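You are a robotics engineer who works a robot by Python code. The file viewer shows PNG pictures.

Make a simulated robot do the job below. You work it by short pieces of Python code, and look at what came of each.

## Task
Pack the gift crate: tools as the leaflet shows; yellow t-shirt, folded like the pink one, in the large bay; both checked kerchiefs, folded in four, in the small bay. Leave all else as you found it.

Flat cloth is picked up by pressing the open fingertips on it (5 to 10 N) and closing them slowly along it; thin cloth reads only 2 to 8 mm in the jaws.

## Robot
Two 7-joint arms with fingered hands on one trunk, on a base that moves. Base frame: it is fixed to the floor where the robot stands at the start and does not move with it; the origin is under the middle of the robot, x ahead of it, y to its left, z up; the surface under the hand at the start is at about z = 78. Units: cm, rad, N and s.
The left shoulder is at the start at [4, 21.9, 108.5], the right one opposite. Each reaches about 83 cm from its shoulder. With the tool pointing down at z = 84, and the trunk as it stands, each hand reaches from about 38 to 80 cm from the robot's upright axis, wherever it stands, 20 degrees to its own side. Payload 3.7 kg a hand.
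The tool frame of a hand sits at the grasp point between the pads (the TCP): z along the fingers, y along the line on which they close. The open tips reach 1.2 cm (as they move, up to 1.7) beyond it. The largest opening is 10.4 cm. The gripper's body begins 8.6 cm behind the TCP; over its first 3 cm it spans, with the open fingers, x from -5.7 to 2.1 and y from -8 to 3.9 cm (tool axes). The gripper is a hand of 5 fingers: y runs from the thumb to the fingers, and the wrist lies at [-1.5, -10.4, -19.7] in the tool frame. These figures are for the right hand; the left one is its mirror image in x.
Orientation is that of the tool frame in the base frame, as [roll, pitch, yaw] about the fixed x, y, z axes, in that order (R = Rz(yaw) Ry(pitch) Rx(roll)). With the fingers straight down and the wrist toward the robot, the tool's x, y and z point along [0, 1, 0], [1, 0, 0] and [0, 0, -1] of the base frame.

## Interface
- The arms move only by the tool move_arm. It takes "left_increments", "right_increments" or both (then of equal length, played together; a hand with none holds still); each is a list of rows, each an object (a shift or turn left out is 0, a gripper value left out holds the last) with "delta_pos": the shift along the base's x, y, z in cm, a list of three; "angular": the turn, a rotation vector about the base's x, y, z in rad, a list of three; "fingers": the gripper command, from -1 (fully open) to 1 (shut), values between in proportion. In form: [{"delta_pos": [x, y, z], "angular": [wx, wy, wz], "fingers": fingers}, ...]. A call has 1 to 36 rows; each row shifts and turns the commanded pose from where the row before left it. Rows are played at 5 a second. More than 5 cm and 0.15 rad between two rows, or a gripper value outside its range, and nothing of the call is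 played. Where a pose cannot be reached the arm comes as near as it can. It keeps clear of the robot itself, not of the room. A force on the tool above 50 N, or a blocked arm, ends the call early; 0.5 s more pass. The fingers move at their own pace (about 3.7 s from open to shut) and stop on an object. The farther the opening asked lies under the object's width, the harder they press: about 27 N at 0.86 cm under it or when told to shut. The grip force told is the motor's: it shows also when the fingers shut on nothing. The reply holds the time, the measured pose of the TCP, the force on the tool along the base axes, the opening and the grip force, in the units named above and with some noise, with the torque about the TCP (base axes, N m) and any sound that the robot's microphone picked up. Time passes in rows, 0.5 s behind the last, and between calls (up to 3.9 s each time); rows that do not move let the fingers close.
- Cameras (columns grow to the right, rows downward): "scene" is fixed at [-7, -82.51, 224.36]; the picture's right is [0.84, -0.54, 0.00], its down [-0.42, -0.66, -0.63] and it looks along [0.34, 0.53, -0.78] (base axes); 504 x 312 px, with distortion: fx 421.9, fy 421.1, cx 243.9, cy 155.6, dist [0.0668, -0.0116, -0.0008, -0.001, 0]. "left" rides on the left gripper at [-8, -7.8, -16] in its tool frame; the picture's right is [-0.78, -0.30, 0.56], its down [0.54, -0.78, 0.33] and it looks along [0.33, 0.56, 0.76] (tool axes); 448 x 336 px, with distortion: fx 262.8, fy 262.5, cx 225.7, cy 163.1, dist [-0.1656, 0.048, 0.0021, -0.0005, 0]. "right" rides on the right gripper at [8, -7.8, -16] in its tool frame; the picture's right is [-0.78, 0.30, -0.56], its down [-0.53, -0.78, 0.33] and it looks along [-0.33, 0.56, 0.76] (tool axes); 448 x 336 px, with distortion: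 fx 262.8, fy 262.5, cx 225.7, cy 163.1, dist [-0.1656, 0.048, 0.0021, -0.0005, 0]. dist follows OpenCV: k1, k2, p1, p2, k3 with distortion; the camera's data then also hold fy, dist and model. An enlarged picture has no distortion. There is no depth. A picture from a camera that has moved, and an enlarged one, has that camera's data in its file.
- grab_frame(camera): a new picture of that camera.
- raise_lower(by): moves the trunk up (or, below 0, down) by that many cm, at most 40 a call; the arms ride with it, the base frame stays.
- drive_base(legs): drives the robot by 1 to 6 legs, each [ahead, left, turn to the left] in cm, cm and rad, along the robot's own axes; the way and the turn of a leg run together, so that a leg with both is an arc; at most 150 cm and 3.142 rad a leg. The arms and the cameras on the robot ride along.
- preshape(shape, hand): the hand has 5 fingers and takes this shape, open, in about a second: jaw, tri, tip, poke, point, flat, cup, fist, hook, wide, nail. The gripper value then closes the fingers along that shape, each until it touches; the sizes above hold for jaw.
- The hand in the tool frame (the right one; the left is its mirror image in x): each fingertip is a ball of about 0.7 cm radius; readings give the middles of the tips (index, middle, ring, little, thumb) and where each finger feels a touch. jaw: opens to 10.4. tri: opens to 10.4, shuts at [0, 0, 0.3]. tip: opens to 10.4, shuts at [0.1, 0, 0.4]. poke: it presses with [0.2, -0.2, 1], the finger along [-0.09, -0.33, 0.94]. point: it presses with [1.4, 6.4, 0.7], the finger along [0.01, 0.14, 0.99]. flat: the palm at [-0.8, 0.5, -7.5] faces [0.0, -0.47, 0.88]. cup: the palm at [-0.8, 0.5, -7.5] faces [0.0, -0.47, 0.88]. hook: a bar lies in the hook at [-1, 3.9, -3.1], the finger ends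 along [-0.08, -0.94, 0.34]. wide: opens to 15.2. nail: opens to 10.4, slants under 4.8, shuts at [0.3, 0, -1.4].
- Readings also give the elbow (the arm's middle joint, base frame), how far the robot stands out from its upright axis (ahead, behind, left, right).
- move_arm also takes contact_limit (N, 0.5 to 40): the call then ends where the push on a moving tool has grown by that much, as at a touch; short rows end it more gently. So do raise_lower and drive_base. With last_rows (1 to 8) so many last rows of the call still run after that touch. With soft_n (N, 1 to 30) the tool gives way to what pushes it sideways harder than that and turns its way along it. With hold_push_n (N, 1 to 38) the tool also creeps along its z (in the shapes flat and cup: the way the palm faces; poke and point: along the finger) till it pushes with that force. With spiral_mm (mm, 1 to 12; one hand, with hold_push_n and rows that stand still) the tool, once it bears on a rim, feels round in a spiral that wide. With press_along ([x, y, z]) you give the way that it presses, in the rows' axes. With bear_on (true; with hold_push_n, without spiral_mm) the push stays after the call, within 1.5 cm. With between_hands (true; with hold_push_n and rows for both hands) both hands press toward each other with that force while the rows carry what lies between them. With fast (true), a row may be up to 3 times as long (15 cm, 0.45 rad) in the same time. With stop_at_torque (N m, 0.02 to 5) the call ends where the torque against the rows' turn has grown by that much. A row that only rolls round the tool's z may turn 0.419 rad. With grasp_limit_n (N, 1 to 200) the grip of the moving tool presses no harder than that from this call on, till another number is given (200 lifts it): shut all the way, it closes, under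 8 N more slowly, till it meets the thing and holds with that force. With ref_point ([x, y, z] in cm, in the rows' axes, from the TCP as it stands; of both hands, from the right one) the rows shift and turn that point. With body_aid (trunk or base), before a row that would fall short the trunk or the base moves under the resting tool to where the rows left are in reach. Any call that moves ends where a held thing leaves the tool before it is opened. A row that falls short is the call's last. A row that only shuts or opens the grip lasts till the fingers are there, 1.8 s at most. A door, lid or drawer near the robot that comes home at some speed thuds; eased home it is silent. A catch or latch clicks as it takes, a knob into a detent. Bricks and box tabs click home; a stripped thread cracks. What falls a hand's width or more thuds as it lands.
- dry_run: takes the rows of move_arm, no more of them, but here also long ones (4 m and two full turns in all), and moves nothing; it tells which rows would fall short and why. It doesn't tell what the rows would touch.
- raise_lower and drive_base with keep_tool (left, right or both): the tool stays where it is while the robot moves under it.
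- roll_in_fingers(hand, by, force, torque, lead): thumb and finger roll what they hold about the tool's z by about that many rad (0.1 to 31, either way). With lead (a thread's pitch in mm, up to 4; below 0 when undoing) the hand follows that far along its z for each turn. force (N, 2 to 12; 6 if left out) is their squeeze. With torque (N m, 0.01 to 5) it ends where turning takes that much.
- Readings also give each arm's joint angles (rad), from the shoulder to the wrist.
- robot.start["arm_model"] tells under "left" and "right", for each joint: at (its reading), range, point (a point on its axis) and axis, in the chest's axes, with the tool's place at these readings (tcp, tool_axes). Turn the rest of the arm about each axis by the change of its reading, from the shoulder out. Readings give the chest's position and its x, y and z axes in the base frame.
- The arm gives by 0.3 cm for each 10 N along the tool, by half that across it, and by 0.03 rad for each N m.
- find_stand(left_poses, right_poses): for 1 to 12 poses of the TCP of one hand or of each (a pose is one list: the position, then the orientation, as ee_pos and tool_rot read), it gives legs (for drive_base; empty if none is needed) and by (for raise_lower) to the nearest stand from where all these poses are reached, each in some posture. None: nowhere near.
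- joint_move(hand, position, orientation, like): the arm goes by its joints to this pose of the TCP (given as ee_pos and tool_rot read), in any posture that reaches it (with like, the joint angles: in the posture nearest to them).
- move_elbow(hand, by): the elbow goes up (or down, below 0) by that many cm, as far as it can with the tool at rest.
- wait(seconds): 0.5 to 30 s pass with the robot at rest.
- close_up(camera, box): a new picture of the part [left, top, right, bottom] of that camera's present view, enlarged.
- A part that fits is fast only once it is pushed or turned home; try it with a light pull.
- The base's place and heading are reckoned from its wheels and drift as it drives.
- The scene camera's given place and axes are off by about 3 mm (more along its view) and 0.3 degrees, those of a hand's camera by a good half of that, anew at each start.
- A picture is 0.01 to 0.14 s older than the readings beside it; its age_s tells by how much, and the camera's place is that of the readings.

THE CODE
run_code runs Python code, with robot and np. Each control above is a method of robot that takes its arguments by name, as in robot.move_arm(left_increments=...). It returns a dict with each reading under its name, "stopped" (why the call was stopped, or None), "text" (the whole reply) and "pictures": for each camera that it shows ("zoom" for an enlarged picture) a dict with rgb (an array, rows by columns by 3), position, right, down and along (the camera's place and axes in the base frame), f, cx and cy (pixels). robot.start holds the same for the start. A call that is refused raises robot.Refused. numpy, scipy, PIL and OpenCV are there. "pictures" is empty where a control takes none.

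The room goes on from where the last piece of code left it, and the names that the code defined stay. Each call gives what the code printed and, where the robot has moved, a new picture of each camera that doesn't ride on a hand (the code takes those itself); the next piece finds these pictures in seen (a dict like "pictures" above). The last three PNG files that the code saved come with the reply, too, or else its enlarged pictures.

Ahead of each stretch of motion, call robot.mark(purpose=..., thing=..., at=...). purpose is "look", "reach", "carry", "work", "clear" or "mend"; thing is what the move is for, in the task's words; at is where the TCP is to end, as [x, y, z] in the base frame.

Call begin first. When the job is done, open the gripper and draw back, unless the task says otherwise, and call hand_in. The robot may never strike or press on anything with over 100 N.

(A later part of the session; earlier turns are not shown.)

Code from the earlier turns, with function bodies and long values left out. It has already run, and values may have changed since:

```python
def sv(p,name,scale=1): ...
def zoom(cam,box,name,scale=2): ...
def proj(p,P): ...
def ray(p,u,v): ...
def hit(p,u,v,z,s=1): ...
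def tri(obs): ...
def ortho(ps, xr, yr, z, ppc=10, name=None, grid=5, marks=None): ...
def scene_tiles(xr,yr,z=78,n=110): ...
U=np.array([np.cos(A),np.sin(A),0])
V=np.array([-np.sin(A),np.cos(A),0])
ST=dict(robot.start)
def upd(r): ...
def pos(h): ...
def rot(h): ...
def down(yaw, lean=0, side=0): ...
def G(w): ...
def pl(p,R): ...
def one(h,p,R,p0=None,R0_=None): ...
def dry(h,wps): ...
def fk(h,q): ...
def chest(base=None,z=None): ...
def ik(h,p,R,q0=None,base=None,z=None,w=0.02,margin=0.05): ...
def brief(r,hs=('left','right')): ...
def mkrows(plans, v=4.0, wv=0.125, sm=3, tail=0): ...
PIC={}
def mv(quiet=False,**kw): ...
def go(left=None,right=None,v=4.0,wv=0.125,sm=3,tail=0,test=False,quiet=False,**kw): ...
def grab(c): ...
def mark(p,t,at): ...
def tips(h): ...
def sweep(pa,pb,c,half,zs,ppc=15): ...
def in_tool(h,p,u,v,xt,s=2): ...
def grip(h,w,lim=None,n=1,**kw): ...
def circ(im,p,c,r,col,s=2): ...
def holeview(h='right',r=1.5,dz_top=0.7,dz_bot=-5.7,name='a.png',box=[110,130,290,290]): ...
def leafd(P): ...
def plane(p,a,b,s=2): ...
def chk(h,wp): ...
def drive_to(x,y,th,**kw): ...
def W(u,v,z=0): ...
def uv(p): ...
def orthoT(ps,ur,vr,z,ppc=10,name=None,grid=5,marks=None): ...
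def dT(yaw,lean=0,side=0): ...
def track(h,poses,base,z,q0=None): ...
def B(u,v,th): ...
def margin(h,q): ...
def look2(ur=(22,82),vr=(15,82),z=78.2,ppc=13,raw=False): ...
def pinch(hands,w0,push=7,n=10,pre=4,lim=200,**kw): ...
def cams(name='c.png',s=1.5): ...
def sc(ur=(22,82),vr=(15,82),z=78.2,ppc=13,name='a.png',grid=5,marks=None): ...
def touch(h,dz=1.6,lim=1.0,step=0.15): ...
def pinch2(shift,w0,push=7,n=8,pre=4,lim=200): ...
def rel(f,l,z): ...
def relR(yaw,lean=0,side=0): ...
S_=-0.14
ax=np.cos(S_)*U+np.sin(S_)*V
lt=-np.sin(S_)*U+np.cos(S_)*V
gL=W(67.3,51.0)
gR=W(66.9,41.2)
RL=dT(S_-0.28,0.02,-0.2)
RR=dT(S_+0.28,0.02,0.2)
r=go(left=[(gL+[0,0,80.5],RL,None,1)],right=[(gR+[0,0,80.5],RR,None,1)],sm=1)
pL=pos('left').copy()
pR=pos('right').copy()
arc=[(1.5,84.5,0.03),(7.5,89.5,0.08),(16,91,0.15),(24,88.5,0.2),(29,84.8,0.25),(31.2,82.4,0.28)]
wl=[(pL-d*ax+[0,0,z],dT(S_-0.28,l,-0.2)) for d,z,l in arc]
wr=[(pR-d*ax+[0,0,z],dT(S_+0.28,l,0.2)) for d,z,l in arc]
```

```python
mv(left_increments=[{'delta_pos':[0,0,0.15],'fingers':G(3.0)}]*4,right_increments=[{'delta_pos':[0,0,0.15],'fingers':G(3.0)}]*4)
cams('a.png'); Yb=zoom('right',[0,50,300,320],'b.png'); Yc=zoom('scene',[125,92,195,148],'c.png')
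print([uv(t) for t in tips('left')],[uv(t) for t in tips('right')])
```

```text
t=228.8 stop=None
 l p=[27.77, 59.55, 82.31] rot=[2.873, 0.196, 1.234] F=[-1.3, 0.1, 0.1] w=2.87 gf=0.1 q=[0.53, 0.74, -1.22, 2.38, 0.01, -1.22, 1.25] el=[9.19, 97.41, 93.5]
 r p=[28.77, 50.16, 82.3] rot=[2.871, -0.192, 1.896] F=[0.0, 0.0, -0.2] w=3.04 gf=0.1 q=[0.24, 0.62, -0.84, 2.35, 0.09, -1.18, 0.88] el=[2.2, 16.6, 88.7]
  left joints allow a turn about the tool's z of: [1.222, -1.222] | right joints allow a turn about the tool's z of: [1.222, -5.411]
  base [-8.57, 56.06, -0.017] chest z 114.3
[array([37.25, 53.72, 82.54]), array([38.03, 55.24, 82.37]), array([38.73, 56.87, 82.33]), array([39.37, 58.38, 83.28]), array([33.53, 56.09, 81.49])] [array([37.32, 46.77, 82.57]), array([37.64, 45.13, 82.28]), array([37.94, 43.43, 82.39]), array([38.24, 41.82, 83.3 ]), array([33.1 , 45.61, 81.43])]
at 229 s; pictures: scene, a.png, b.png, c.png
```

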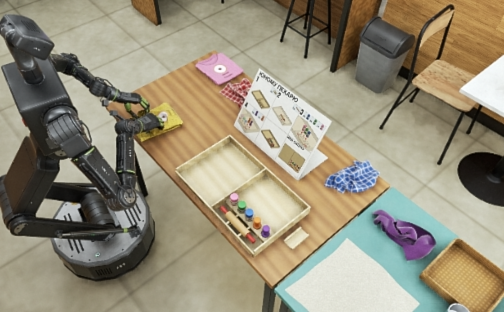

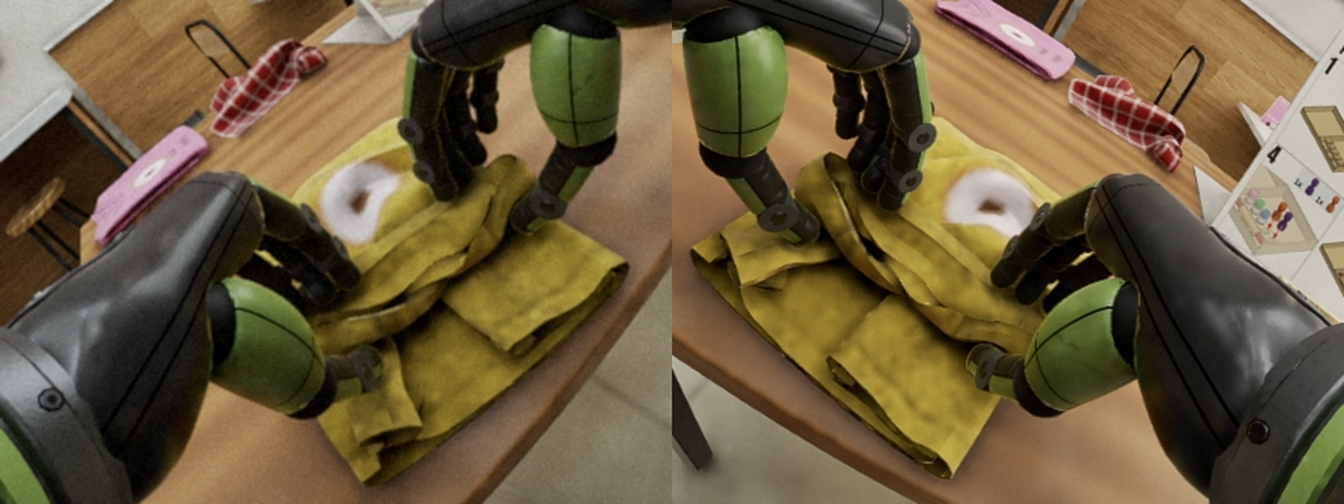

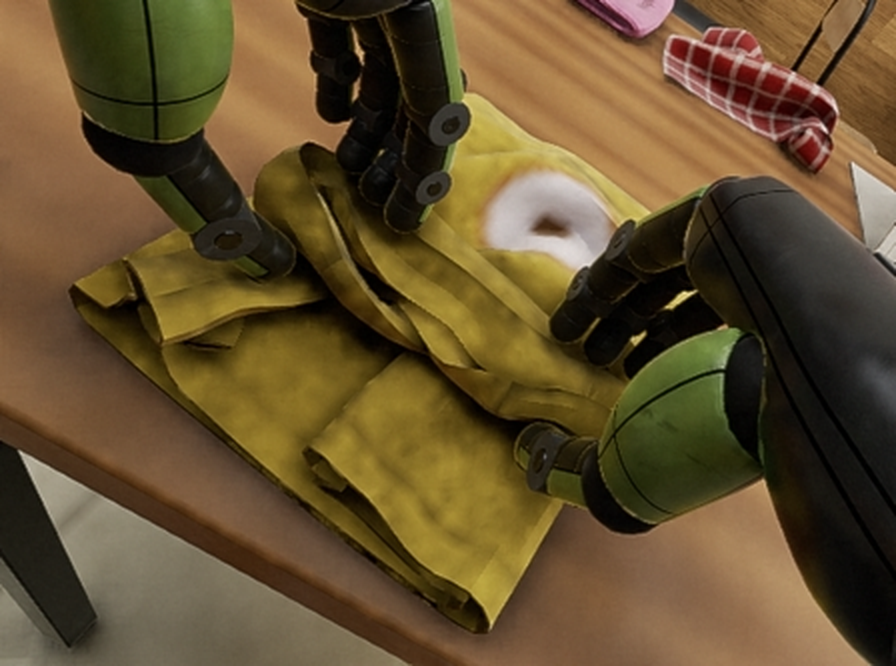

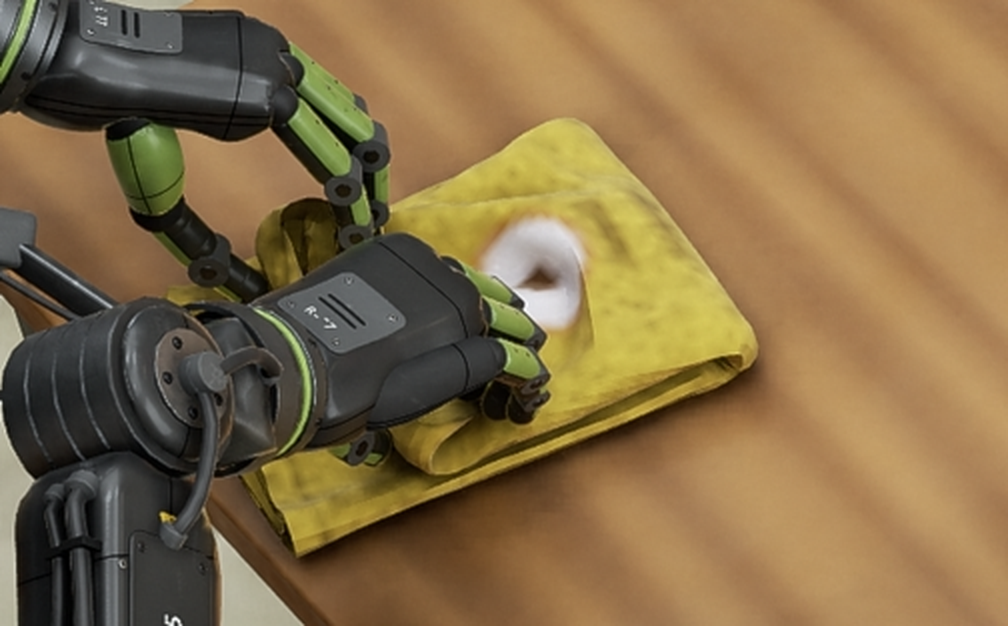

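```python
C0=W(35.3,50.6)   # middle of the pack at the curl
BL=dT(S_-0.15,-0.3,-0.24); BR=dT(S_+0.15,-0.3,0.24)
def at_tip(R,tip,p): return np.asarray(p,float)-R.apply(tip)
fL=[1.1,3.7,0.42]; fR=[-1.1,3.7,0.42]
wl=[(pos('left')+[0,0,2.2]+lt*0.7,None,None,1.5),(at_tip(BL,fL,C0+6.3*ax+6.6*lt+[0,0,84.5]),BL,6.0)]
wr=[(pos('right')+[0,0,2.2]-lt*0.7,None,None,1.5),(at_tip(BR,fR,C0+6.3*ax-6.6*lt+[0,0,84.5]),BR,6.0)]
go(left=wl,right=wr,sm=2)
cams('a.png'); Yb=zoom('right',[0,90,330,336],'b.png'); Yc=zoom('scene',[125,92,195,148],'c.png')
print([uv(t) for t in tips('left')],[uv(t) for t in tips('right')])
```

```text
t=230.9 stop=None
 l p=[31.06, 61.06, 86.22] rot=[-2.844, 0.228, 1.483] F=[0.0, 1.1, -1.5] w=6.09 gf=0.1 q=[0.88, 0.6, -1.01, 2.1, 0.88, -1.59, 1.18] el=[17.51, 93.71, 97.68]
 r p=[30.99, 48.69, 86.33] rot=[-2.833, -0.23, 1.643] F=[-0.9, 0.4, 1.3] w=5.92 gf=0.0 q=[0.64, 0.43, -0.7, 2.09, 0.74, -1.8, 0.94] el=[13.39, 21.4, 91.69]
  left joints allow a turn about the tool's z of: [3.84, -2.443] | right joints allow a turn about the tool's z of: [2.618, -3.84]
  base [-8.57, 56.06, -0.017] chest z 114.3
[array([42.11, 54.69, 84.84]), array([42.5 , 56.29, 84.5 ]), array([42.98, 57.91, 84.55]), array([43.84, 59.52, 85.33]), array([35.35, 57.27, 87.  ])] [array([40.7 , 44.81, 84.97]), array([40.62, 43.16, 84.55]), array([40.49, 41.41, 84.5 ]), array([40.99, 39.6 , 85.26]), array([33.58, 44.02, 87.21])]
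at 231 s; pictures: scene, a.png, b.png, c.png
```

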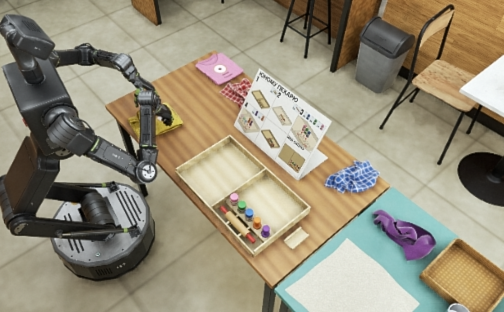

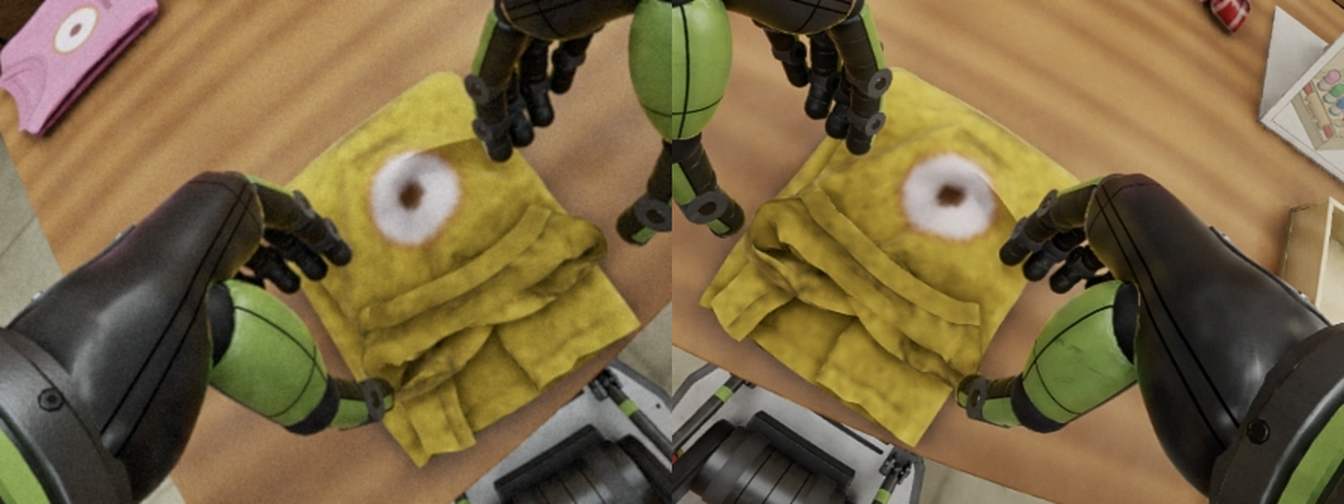

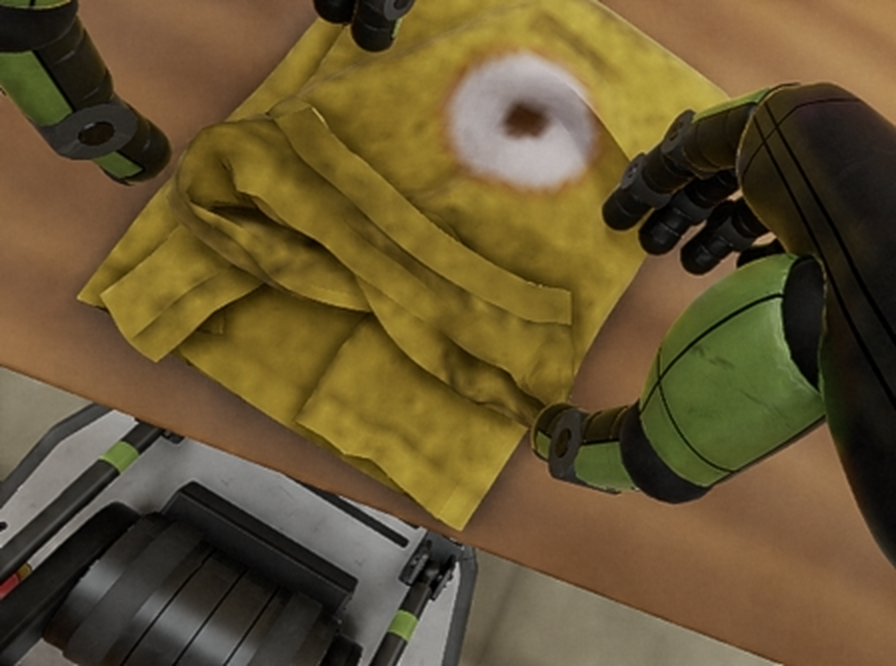

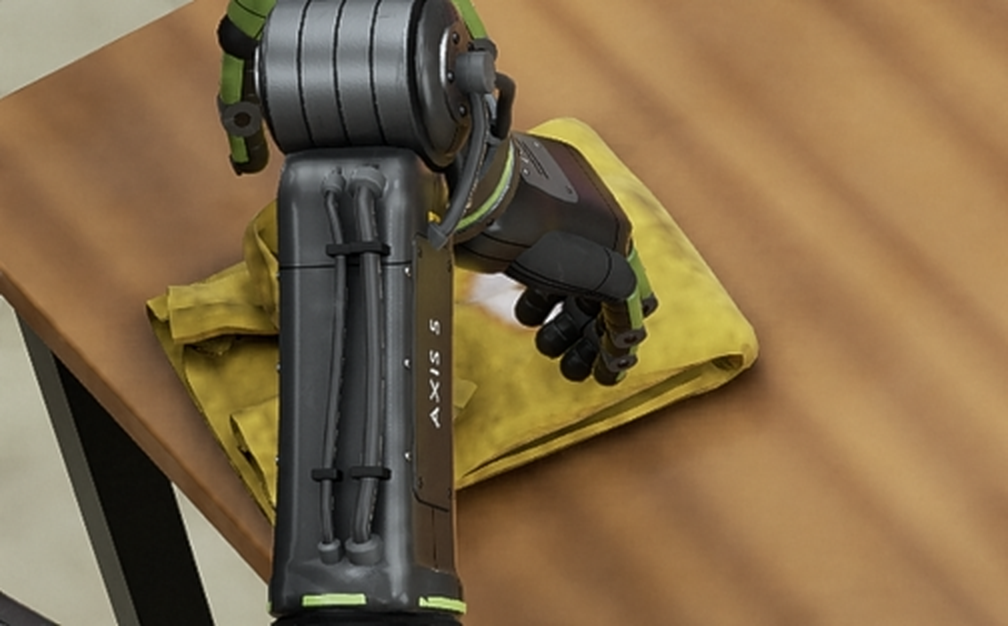

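```python
Ya=zoom('left',[170,40,440,320],'a.png'); Yb=zoom('right',[10,40,280,320],'b.png')
```

```text
at 231 s; pictures: a.png, b.png
```

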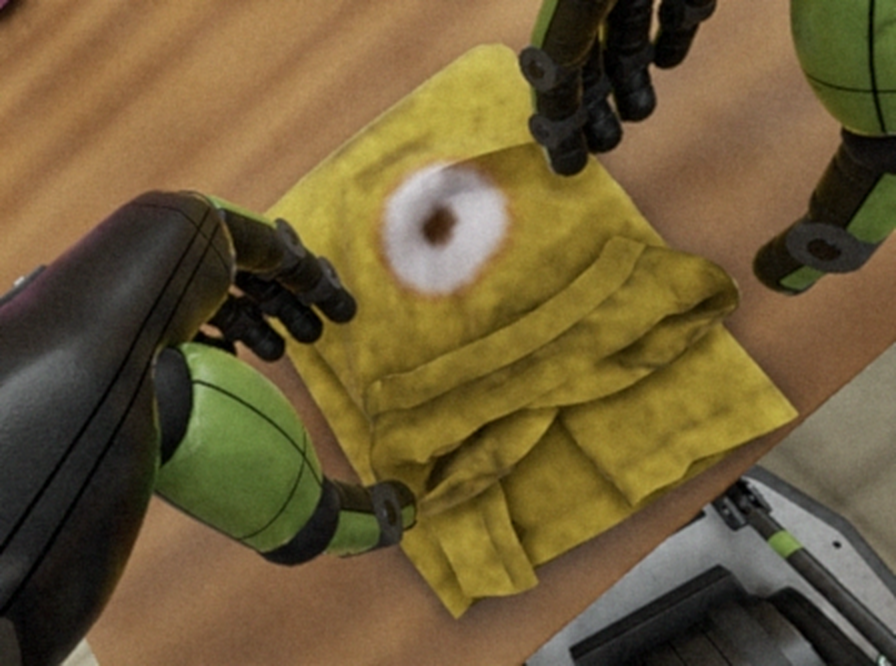

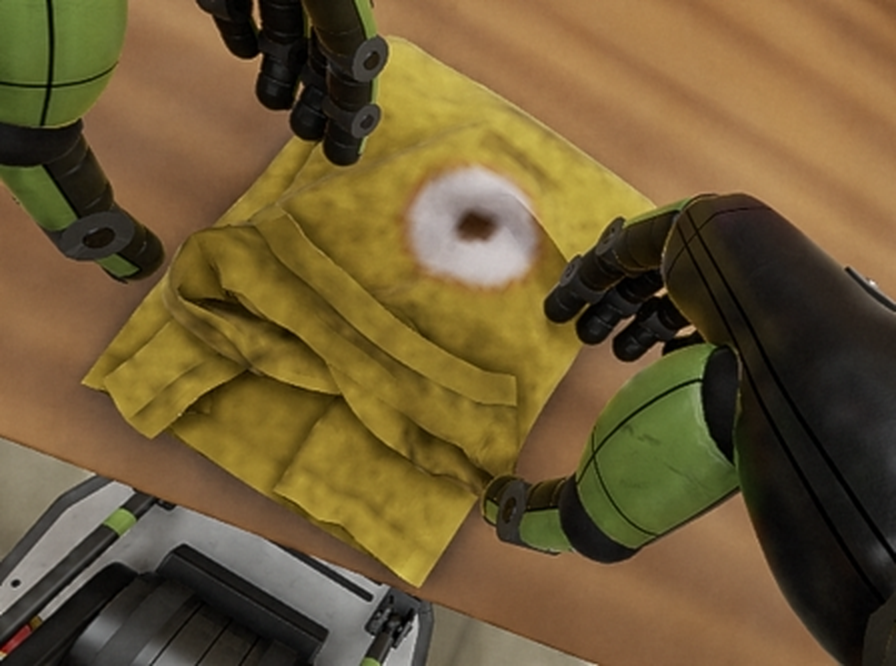

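```python
for nm,a,b in (('hemR',(797,415),(419,587)),('hemL',(459,619),(82,383)),('flapR',(637,506),(273,491)),('collarR',(612,237),(515,377)),('collarL',(370,383),(277,204)),('donut',(439,226),(477,225)),('cross',(558,406),(343,396)),('legL corner',(538,581),(150,438))):
    X,res=tri([(Ya,*a,2),(Yb,*b,2)]); print(nm,uv(X),res, 'R@80.5',uv(hit(Yb,*b,80.5,2)),'L@80.5',uv(hit(Ya,*a,80.5,2)))
```

```text
hemR [28.55 44.6  80.63] [0.28 0.28] R@80.5 [28.8  44.53 80.5 ] L@80.5 [28.22 44.59 80.5 ]
hemL [30.73 59.39 81.03] [0.25 0.25] R@80.5 [30.89 59.57 80.5 ] L@80.5 [30.37 59.59 80.5 ]
flapR [29.97 51.32 81.85] [0.29 0.29] R@80.5 [29.99 51.45 80.5 ] L@80.5 [29.34 51.28 80.5 ]
collarR [37.58 44.96 83.21] [0.23 0.23] R@80.5 [38.15 44.55 80.5 ] L@80.5 [37.59 44.01 80.5 ]
collarL [39.28 55.58 85.11] [0.19 0.19] R@80.5 [40.48 57.3  80.5 ] L@80.5 [39.91 56.17 80.5 ]
donut [42.8  49.19 82.75] [0.25 0.25] R@80.5 [43.87 49.27 80.5 ] L@80.5 [43.25 48.85 80.5 ]
cross [34.17 50.8  81.27] [0.19 0.19] R@80.5 [34.33 50.86 80.5 ] L@80.5 [33.93 50.76 80.5 ]
legL corner [30.19 55.9  82.16] [0.19 0.19] R@80.5 [30.05 56.42 80.5 ] L@80.5 [29.59 56.14 80.5 ]
at 231 s; pictures: none, as the robot has not moved
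```

```python
go(left=[(pos('left')+lt*0.4-ax*0.3+[0,0,-2.8],None,None,1.5)],right=[(pos('right')+lt*0.6-ax*0.3+[0,0,-2.8],None,None,1.5)],sm=1,quiet=True)
r=mv(left_increments=[{'delta_pos':[0,0,-0.2]}]*6,right_increments=[{'delta_pos':[0,0,-0.2]}]*6,contact_limit=0.8)
print([uv(t) for t in tips('left')],[uv(t) for t in tips('right')])
cams('a.png')
```

```text
t=234.2 stop=stopped in row 6 (right hand): the force on the tool changed by as much as was asked; the commanded pose now lies on the row's line, as far along as the tool got
 l p=[30.73, 61.38, 82.33] rot=[-2.842, 0.227, 1.483] F=[-0.1, 0.9, -1.3] w=6.09 gf=0.0 q=[0.8, 0.62, -1.05, 2.08, 0.8, -1.51, 1.16] el=[15.81, 94.29, 96.2]
 r p=[30.75, 49.28, 82.28] rot=[-2.837, -0.23, 1.644] F=[-1.0, 0.4, 2.0] w=5.92 gf=0.2 q=[0.56, 0.44, -0.74, 2.05, 0.66, -1.69, 0.92] el=[11.51, 21.31, 90.41]
  left joints allow a turn about the tool's z of: [3.84, -1.92] | right joints allow a turn about the tool's z of: [2.094, -3.665] | stopped in row 6 (right hand): the force on the tool changed by as much as was asked; the commanded pose now lies on the row's line, as far along as the tool got
  base [-8.57, 56.06, -0.017] chest z 114.3
[array([41.82, 55.05, 80.95]), array([42.21, 56.65, 80.6 ]), array([42.7 , 58.27, 80.66]), array([43.56, 59.88, 81.44]), array([35.07, 57.63, 83.12])] [array([40.54, 45.42, 80.93]), array([40.47, 43.78, 80.52]), array([40.34, 42.03, 80.47]), array([40.84, 40.21, 81.22]), array([33.41, 44.64, 83.14])]
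at 234 s; pictures: scene, a.png
```

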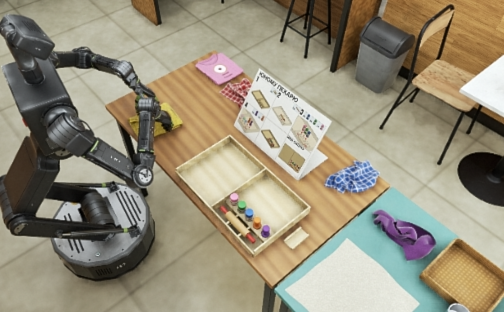

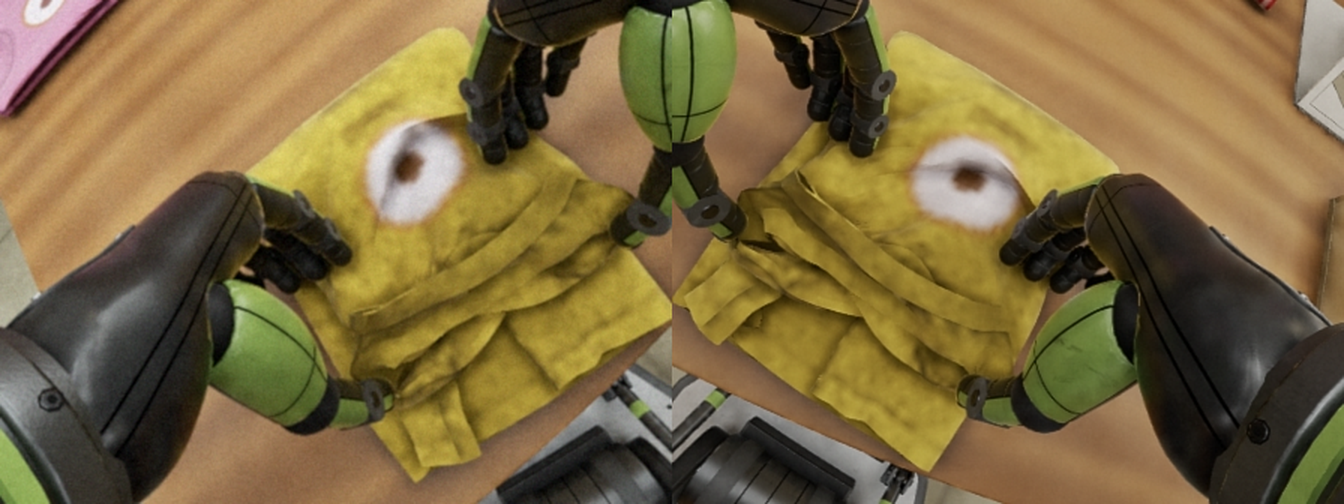

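```python
go(left=[(pos('left')-ax*2+[0,0,0.05],None,None,1.0),(pos('left')-ax*5+[0,0,0.6],None,None,1.0)],right=[(pos('right')-ax*2+[0,0,0.2],None,None,1.0),(pos('right')-ax*5+[0,0,0.75],None,None,1.0)],sm=1)
cams('a.png'); Yc=zoom('scene',[125,92,195,148],'c.png')
```

```text
t=236.2 stop=None
 l p=[25.74, 61.4, 82.93] rot=[-2.842, 0.227, 1.485] F=[0.3, 0.6, -1.2] w=6.09 gf=0.0 q=[0.74, 0.65, -1.06, 2.26, 0.76, -1.58, 1.26] el=[14.4, 95.19, 95.62]
 r p=[25.72, 49.28, 83.07] rot=[-2.837, -0.229, 1.644] F=[-0.5, 0.4, 1.1] w=5.95 gf=0.0 q=[0.49, 0.47, -0.76, 2.24, 0.64, -1.77, 1.01] el=[9.5, 20.41, 89.49]
  left joints allow a turn about the tool's z of: [4.014, -1.745] | right joints allow a turn about the tool's z of: [1.745, -4.014]
  base [-8.57, 56.06, -0.017] chest z 114.3
at 236 s; pictures: scene, a.png, c.png
```

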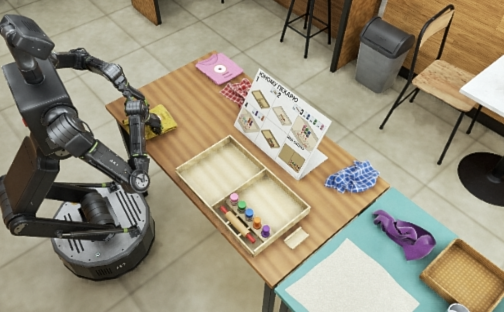

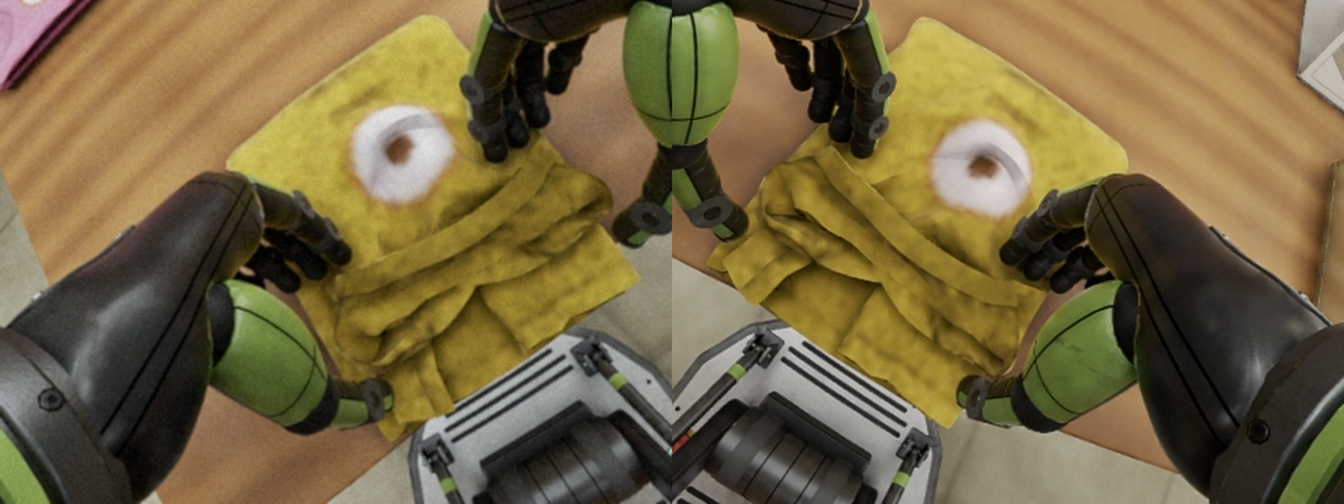

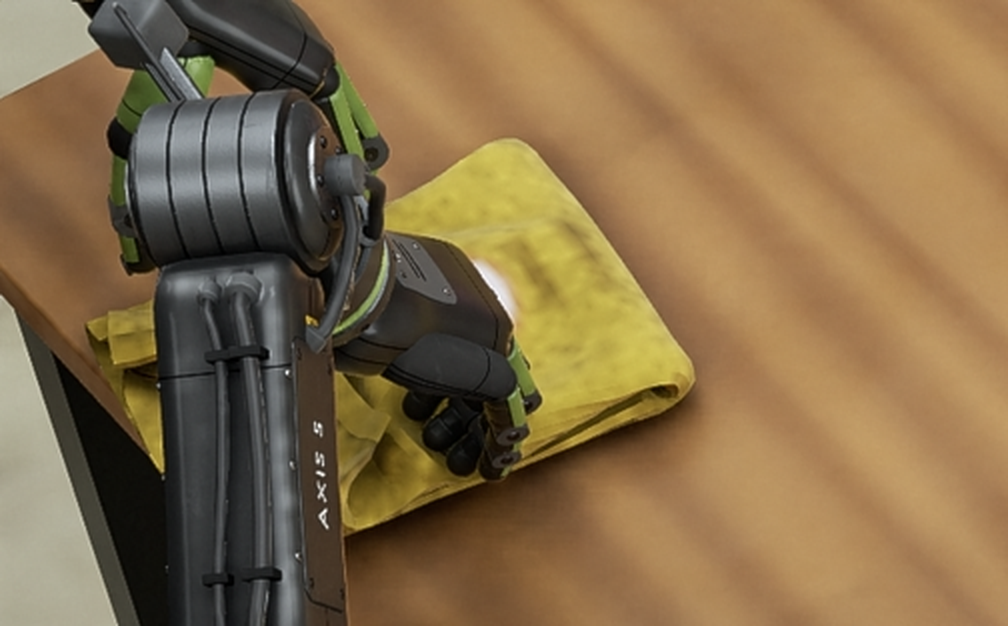

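```python
grab('left');grab('right'); orthoT([PIC['left']],(20,56),(34,68),80,22,'a.png',grid=2,marks=[uv(t) for t in tips('left')]); orthoT([PIC['right']],(20,56),(34,68),80,22,'b.png',grid=2,marks=[uv(t) for t in tips('right')])
PL=dT(S_-1.35,0.0,0.0); pp=W(43.0,53.2)
wl=[(pos('left')+ax*1+lt*1+[0,0,4],None,None,2),(pp+W(-1,5,87),dT(S_-0.9,-0.1,-0.1),5.0),(pp+[0,0,85.5],PL),(pp+[0,0,81.8],PL,None,1.5)]
go(left=wl+[(pp+ax*7+[0,0,81.0],PL)],test=True)
```

```text
19 rows: every row is in reach
left fingertips at the last pose, as now bent (base frame): [[42.7, 54.7, 80.5], [44.3, 55.1, 80.6], [46.0, 55.4, 81.0], [47.5, 55.5, 82.2], [41.7, 62.1, 80.7]]
at 236 s; pictures: scene, a.png, b.png
```

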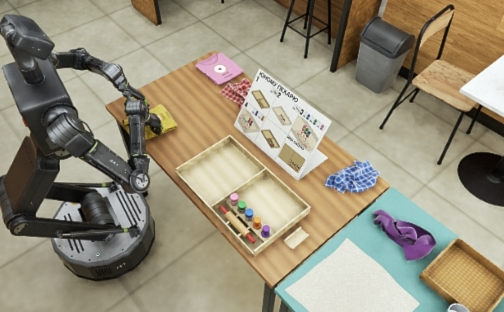

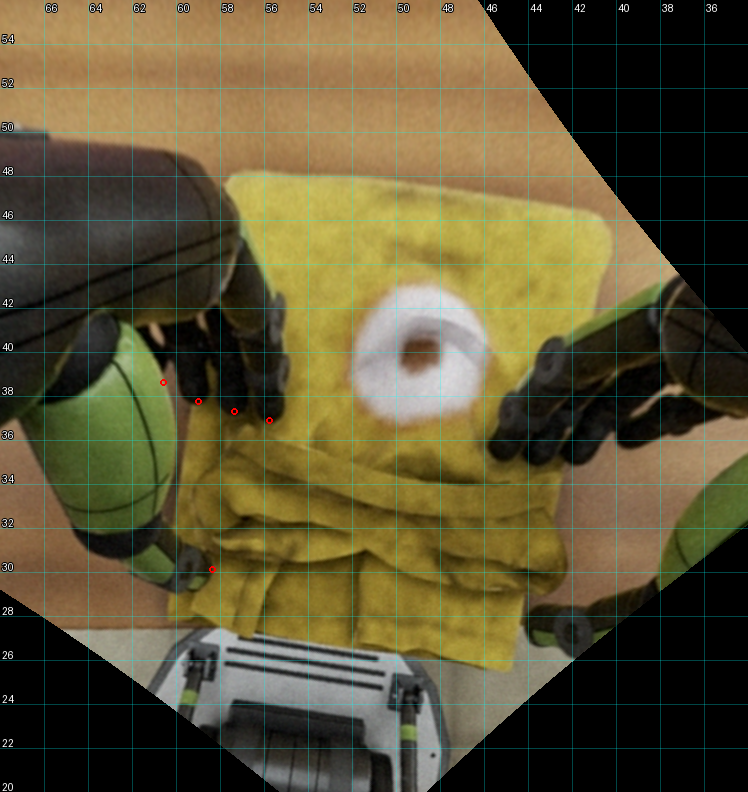

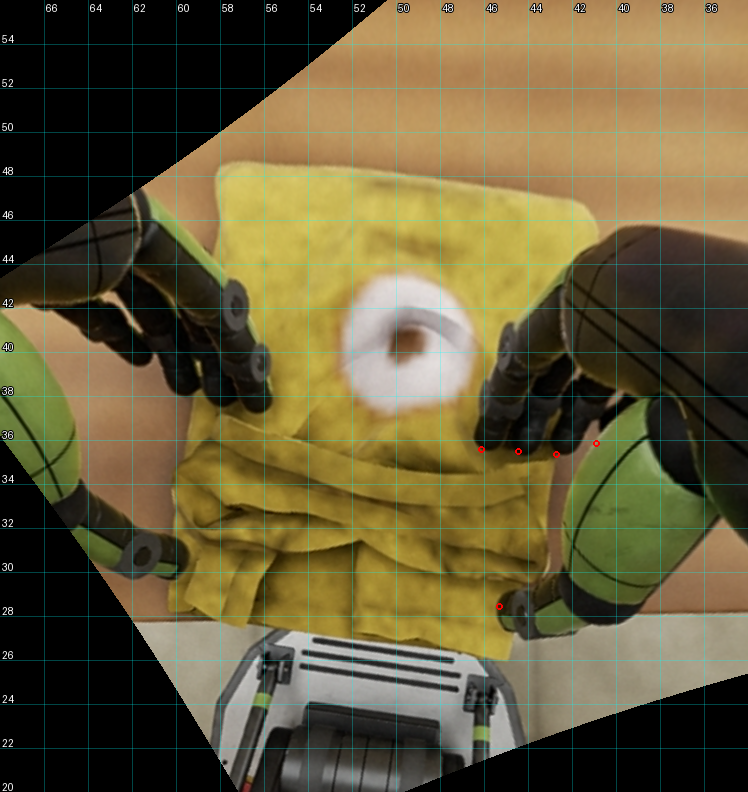

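```python
mark('mend','yellow t-shirt',W(50,53,80.5))
pp=W(43.3,53.7)
wl=[(pos('left')+ax*1+lt*1+[0,0,4],None,None,2),(pp+W(-1,5,87),dT(S_-0.9,-0.1,-0.1),4.0),(pp+[0,0,85.5],PL),(pp+[0,0,81.6],PL,None,1.5)]
go(left=wl,quiet=True)
rows=[{'delta_pos':[0,0,0]}]*6+[{'delta_pos':list(ax*0.6)}]*7
mv(left_increments=rows,hold_push_n=5); print(tips('left')[:,2])
cams('a.png'); orthoT([PIC['right']],(20,56),(34,68),80,22,'b.png',grid=2,marks=[uv(t) for t in tips('right')])
```

```text
t=243.3 stop=None
 l p=[39.82, 58.95, 80.14] rot=[-3.141, 0.005, 0.217] F=[-2.1, 0.4, 3.5] w=4.23 gf=3.7 q=[0.91, 0.5, -1.06, 1.55, 1.31, -1.12, -0.52] el=[19.21, 91.02, 97.6]
  left joints allow a turn about the tool's z of: [2.443, -2.094]
  base [-8.57, 56.06, -0.017] chest z 114.2
[79.63 79.7  80.14 81.3  79.92]
at 244 s; pictures: scene, a.png, b.png
```

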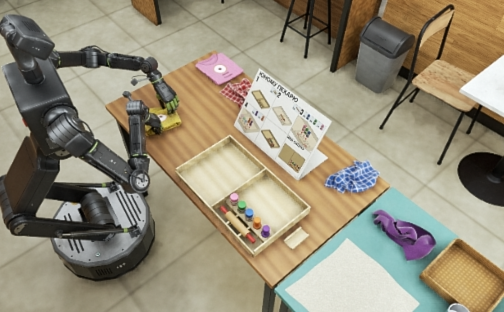

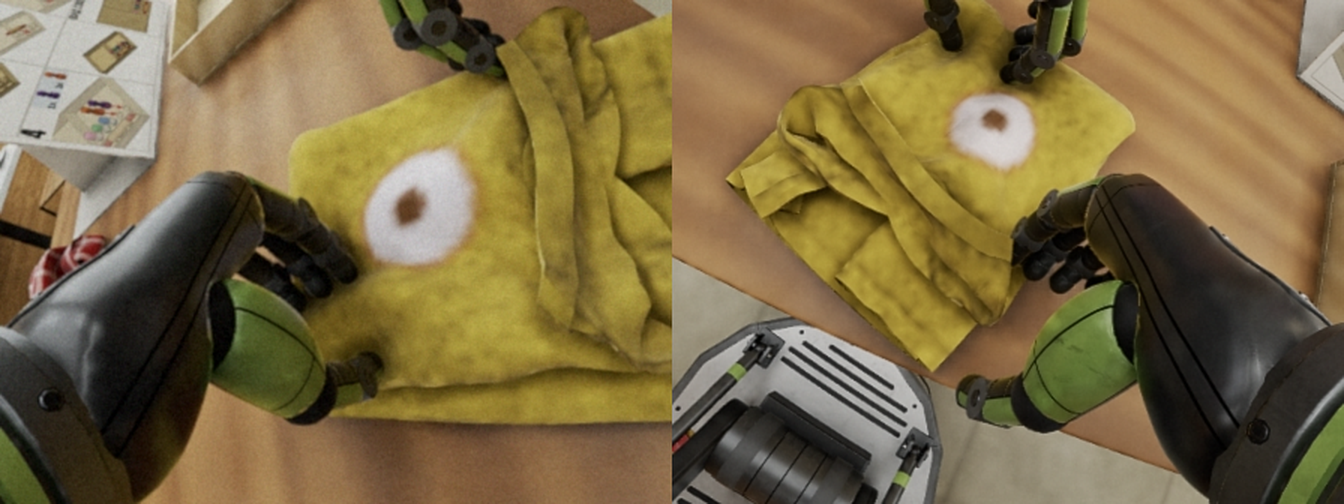

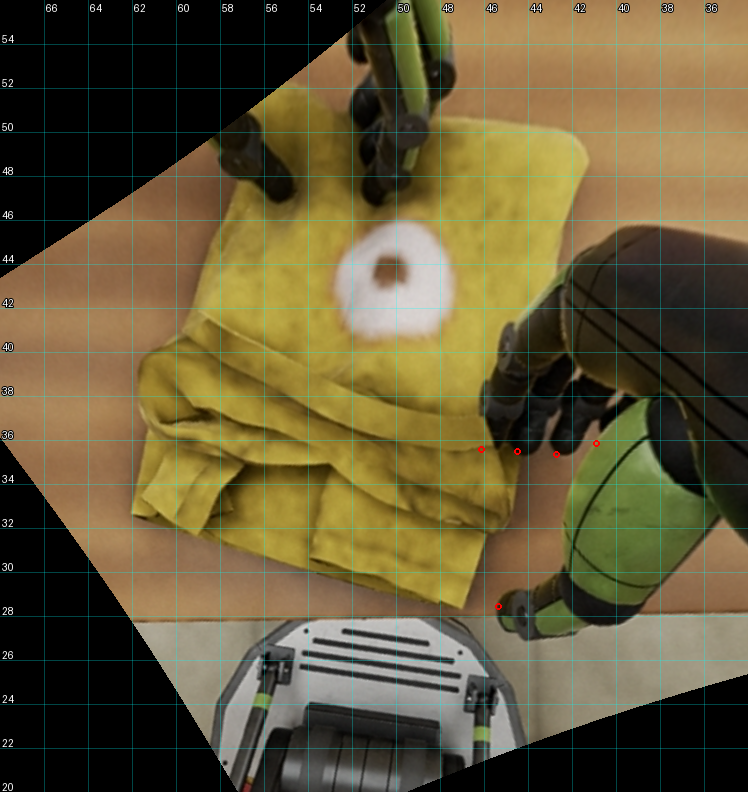

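```python
S2=-0.25; ax2=np.cos(S2)*U+np.sin(S2)*V; lt2=-np.sin(S2)*U+np.cos(S2)*V
BR2=dT(S2+0.15,-0.28,0.12)
p0=W(39.0,50.3)
wr=[(pos('right')+ax2*2.5+[0,0,0.3],None,None,1.2),(at_tip(BR2,fR,p0+[0,0,82.2]),BR2,None,1.5),(at_tip(BR2,fR,p0+[0,0,80.75]),BR2,None,0.8),(at_tip(BR2,fR,p0-ax2*2+[0,0,80.7]),BR2,None,0.8),(at_tip(BR2,fR,p0-ax2*4.5+[0,0,81.1]),BR2,None,0.8)]
go(right=wr,sm=2); print([uv(t) for t in tips('right')],ST['left_wrist_force'])
cams('a.png'); orthoT([PIC['right']],(20,56),(34,68),80,22,'b.png',grid=2,marks=[uv(t) for t in tips('right')])
```

```text
t=247.6 stop=None
 r p=[23.95, 56.53, 82.67] rot=[-2.862, -0.118, 1.572] F=[-0.6, 0.2, 1.1] w=5.95 gf=0.1 q=[0.62, 0.24, -1.05, 2.16, 0.43, -1.94, 1.26] el=[13.71, 27.7, 89.5]
  right joints allow a turn about the tool's z of: [1.396, -3.491]
  base [-8.57, 56.06, -0.017] chest z 114.2
[array([34.84, 53.1 , 81.31]), array([34.65, 51.43, 81.08]), array([34.58, 49.72, 81.18]), array([34.73, 47.95, 82.19]), array([27.65, 53.11, 83.47])] [-0.3, -1.0, 3.4]
at 249 s; pictures: scene, a.png, b.png
```

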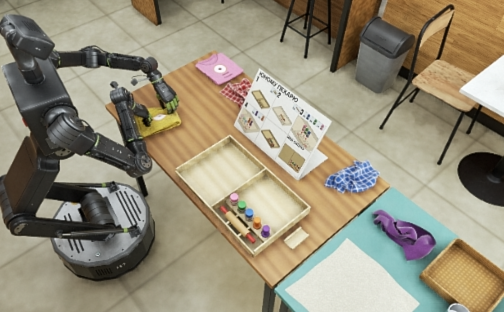

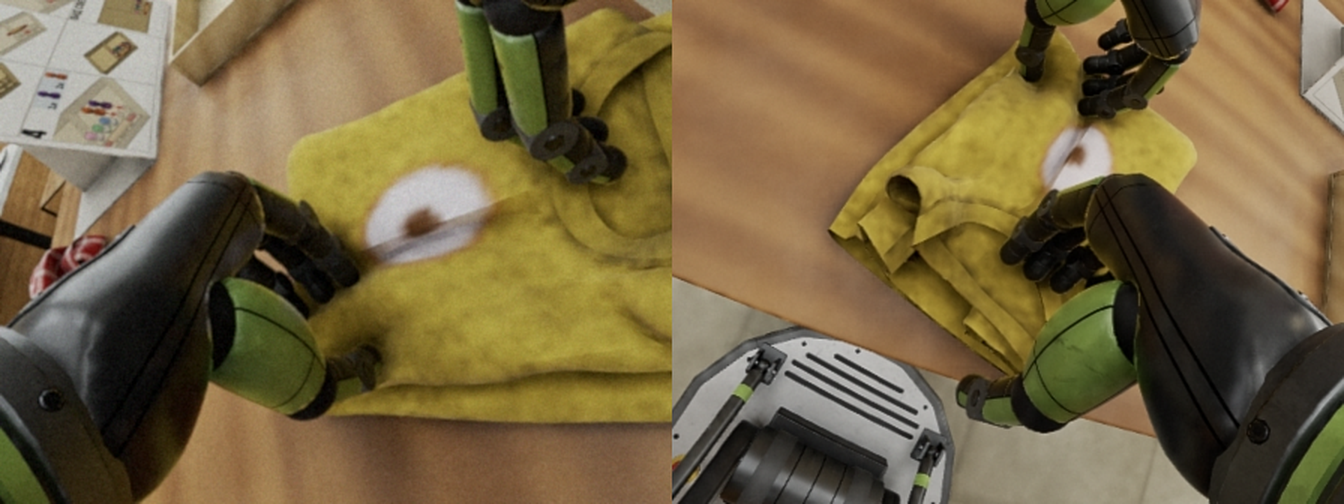

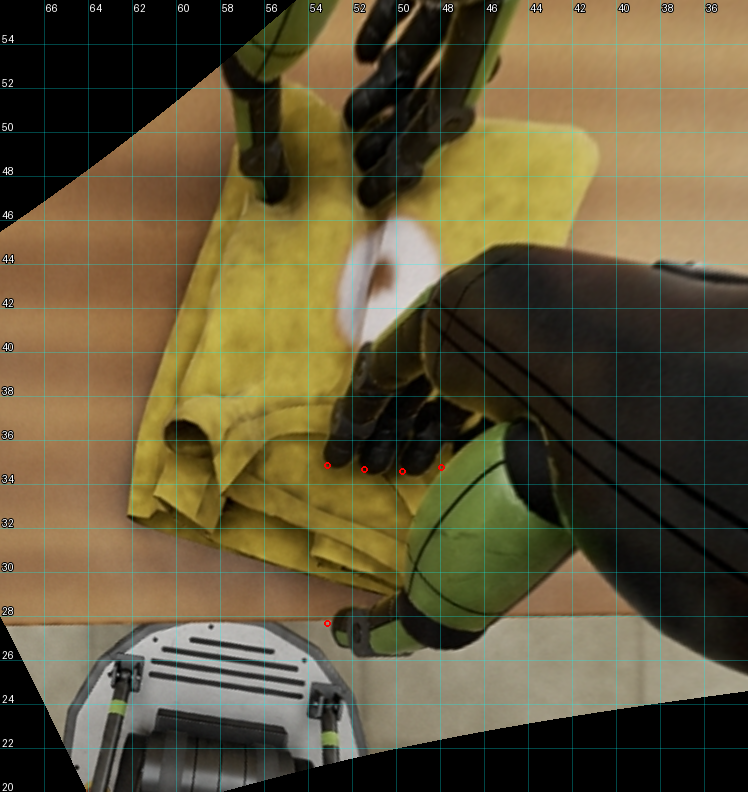

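```python
go(right=[(pos('right')+[0,0,4],dT(S2+0.4,-0.2,0.2),None,1.5)],sm=2)
cams('a.png'); orthoT([PIC['right']],(20,56),(34,68),80,22,'b.png',grid=2,marks=[uv(t) for t in tips('right')]); Yc=zoom('scene',[125,92,195,148],'c.png')
```

```text
t=249.9 stop=None
 r p=[23.93, 56.55, 86.64] rot=[-2.932, -0.195, 1.814] F=[-0.6, 0.3, 1.1] w=5.95 gf=0.0 q=[0.72, 0.33, -1.02, 2.26, 0.62, -1.82, 1.14] el=[15.71, 24.89, 92.1]
  right joints allow a turn about the tool's z of: [1.571, -4.189]
  base [-8.57, 56.06, -0.017] chest z 114.2
at 250 s; pictures: scene, a.png, b.png, c.png
```

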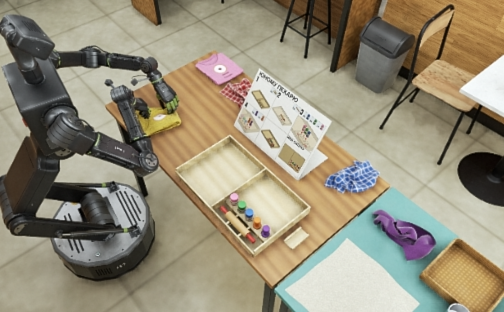

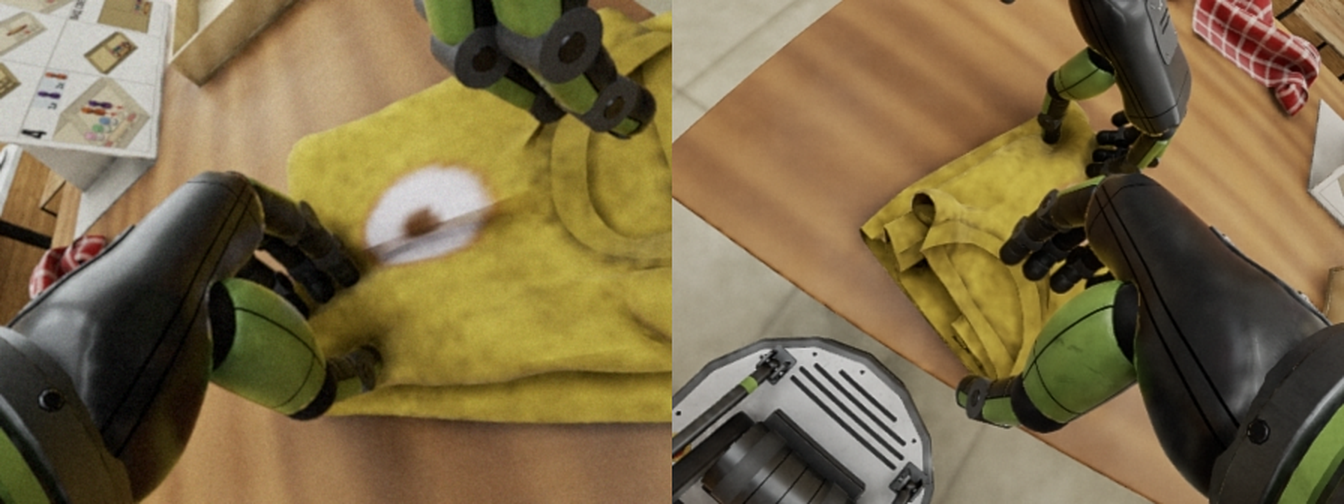

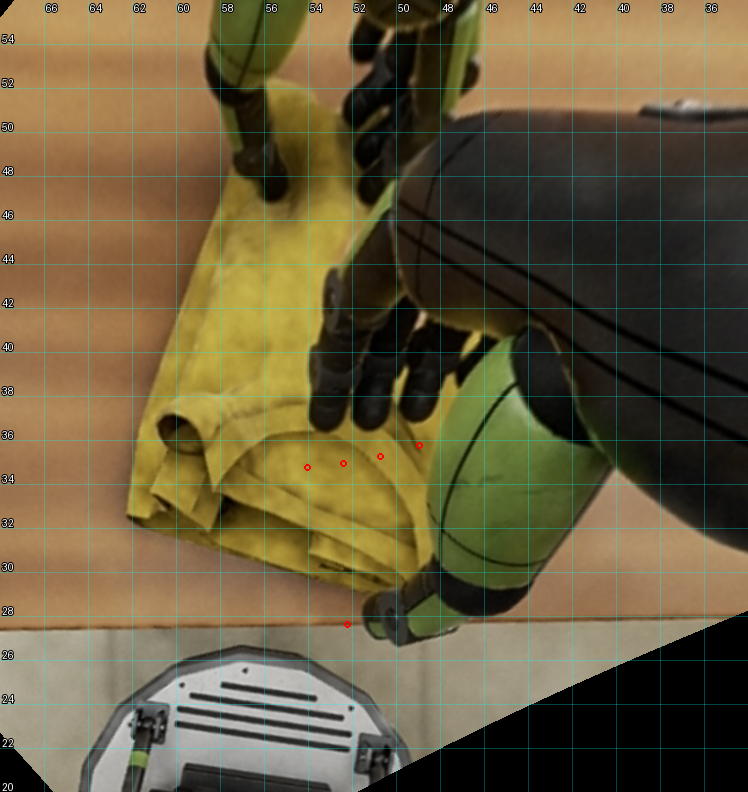

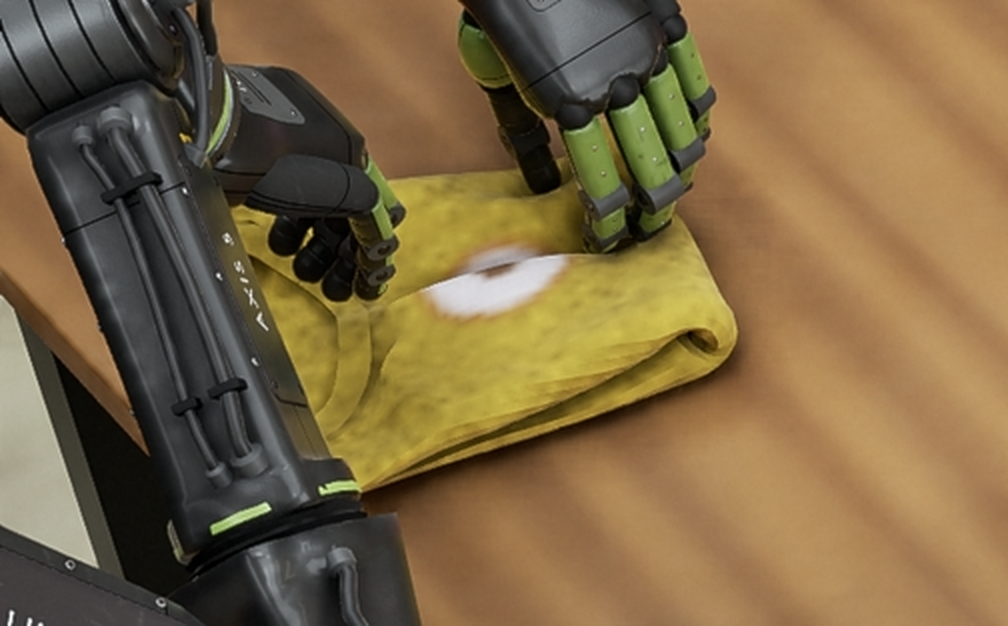

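```python
mark('reach','yellow t-shirt',W(37,57.5,80.5))
RL=dT(S2-0.2,0.12,-0.22); RR=dT(S2+0.28,0.02,0.2); th=[0,-4.3,0.25]
gR=W(35.1,47.5)
wl=[(pos('left')+[0,0,4.5],None,7.0,2),(at_tip(RL,th,W(39.6,58.4,84.5)),RL),(at_tip(RL,th,W(39.0,58.4,81.4)),RL,None,1.5),(at_tip(RL,th,W(32.0,59.9,81.0)),RL,None,1.2)]
wr=[(pos('right')-lt2*3,None,7.0,2),(gR-lt2*2+[0,0,86],RR),(gR-lt2*1+[0,0,85],RR),(gR+[0,0,83],RR)]
go(left=wl,right=wr,sm=2)
cams('a.png'); orthoT([PIC['left']],(22,56),(36,68),80,22,'b.png',grid=2,marks=[uv(t) for t in tips('left')]);orthoT([PIC['right']],(22,56),(36,68),80,22,'c.png',grid=2,marks=[uv(t) for t in tips('right')])
```

```text
t=254.2 stop=None
 l p=[27.7, 62.48, 81.63] rot=[3.024, 0.22, 1.229] F=[-0.6, 0.2, -0.3] w=7.14 gf=0.0 q=[0.38, 0.75, -0.91, 2.35, 0.32, -1.22, 0.98] el=[6.19, 98.0, 92.39]
 r p=[28.49, 51.77, 83.0] rot=[3.119, -0.195, 1.738] F=[-0.2, 0.2, 0.3] w=6.86 gf=0.0 q=[0.56, 0.54, -1.02, 2.29, 0.31, -1.53, 1.12] el=[10.3, 18.72, 91.1]
  left joints allow a turn about the tool's z of: [4.363, -0.873] | right joints allow a turn about the tool's z of: [0.524, -4.363]
  base [-8.57, 56.06, -0.017] chest z 114.3
at 254 s; pictures: scene, a.png, b.png, c.png
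```

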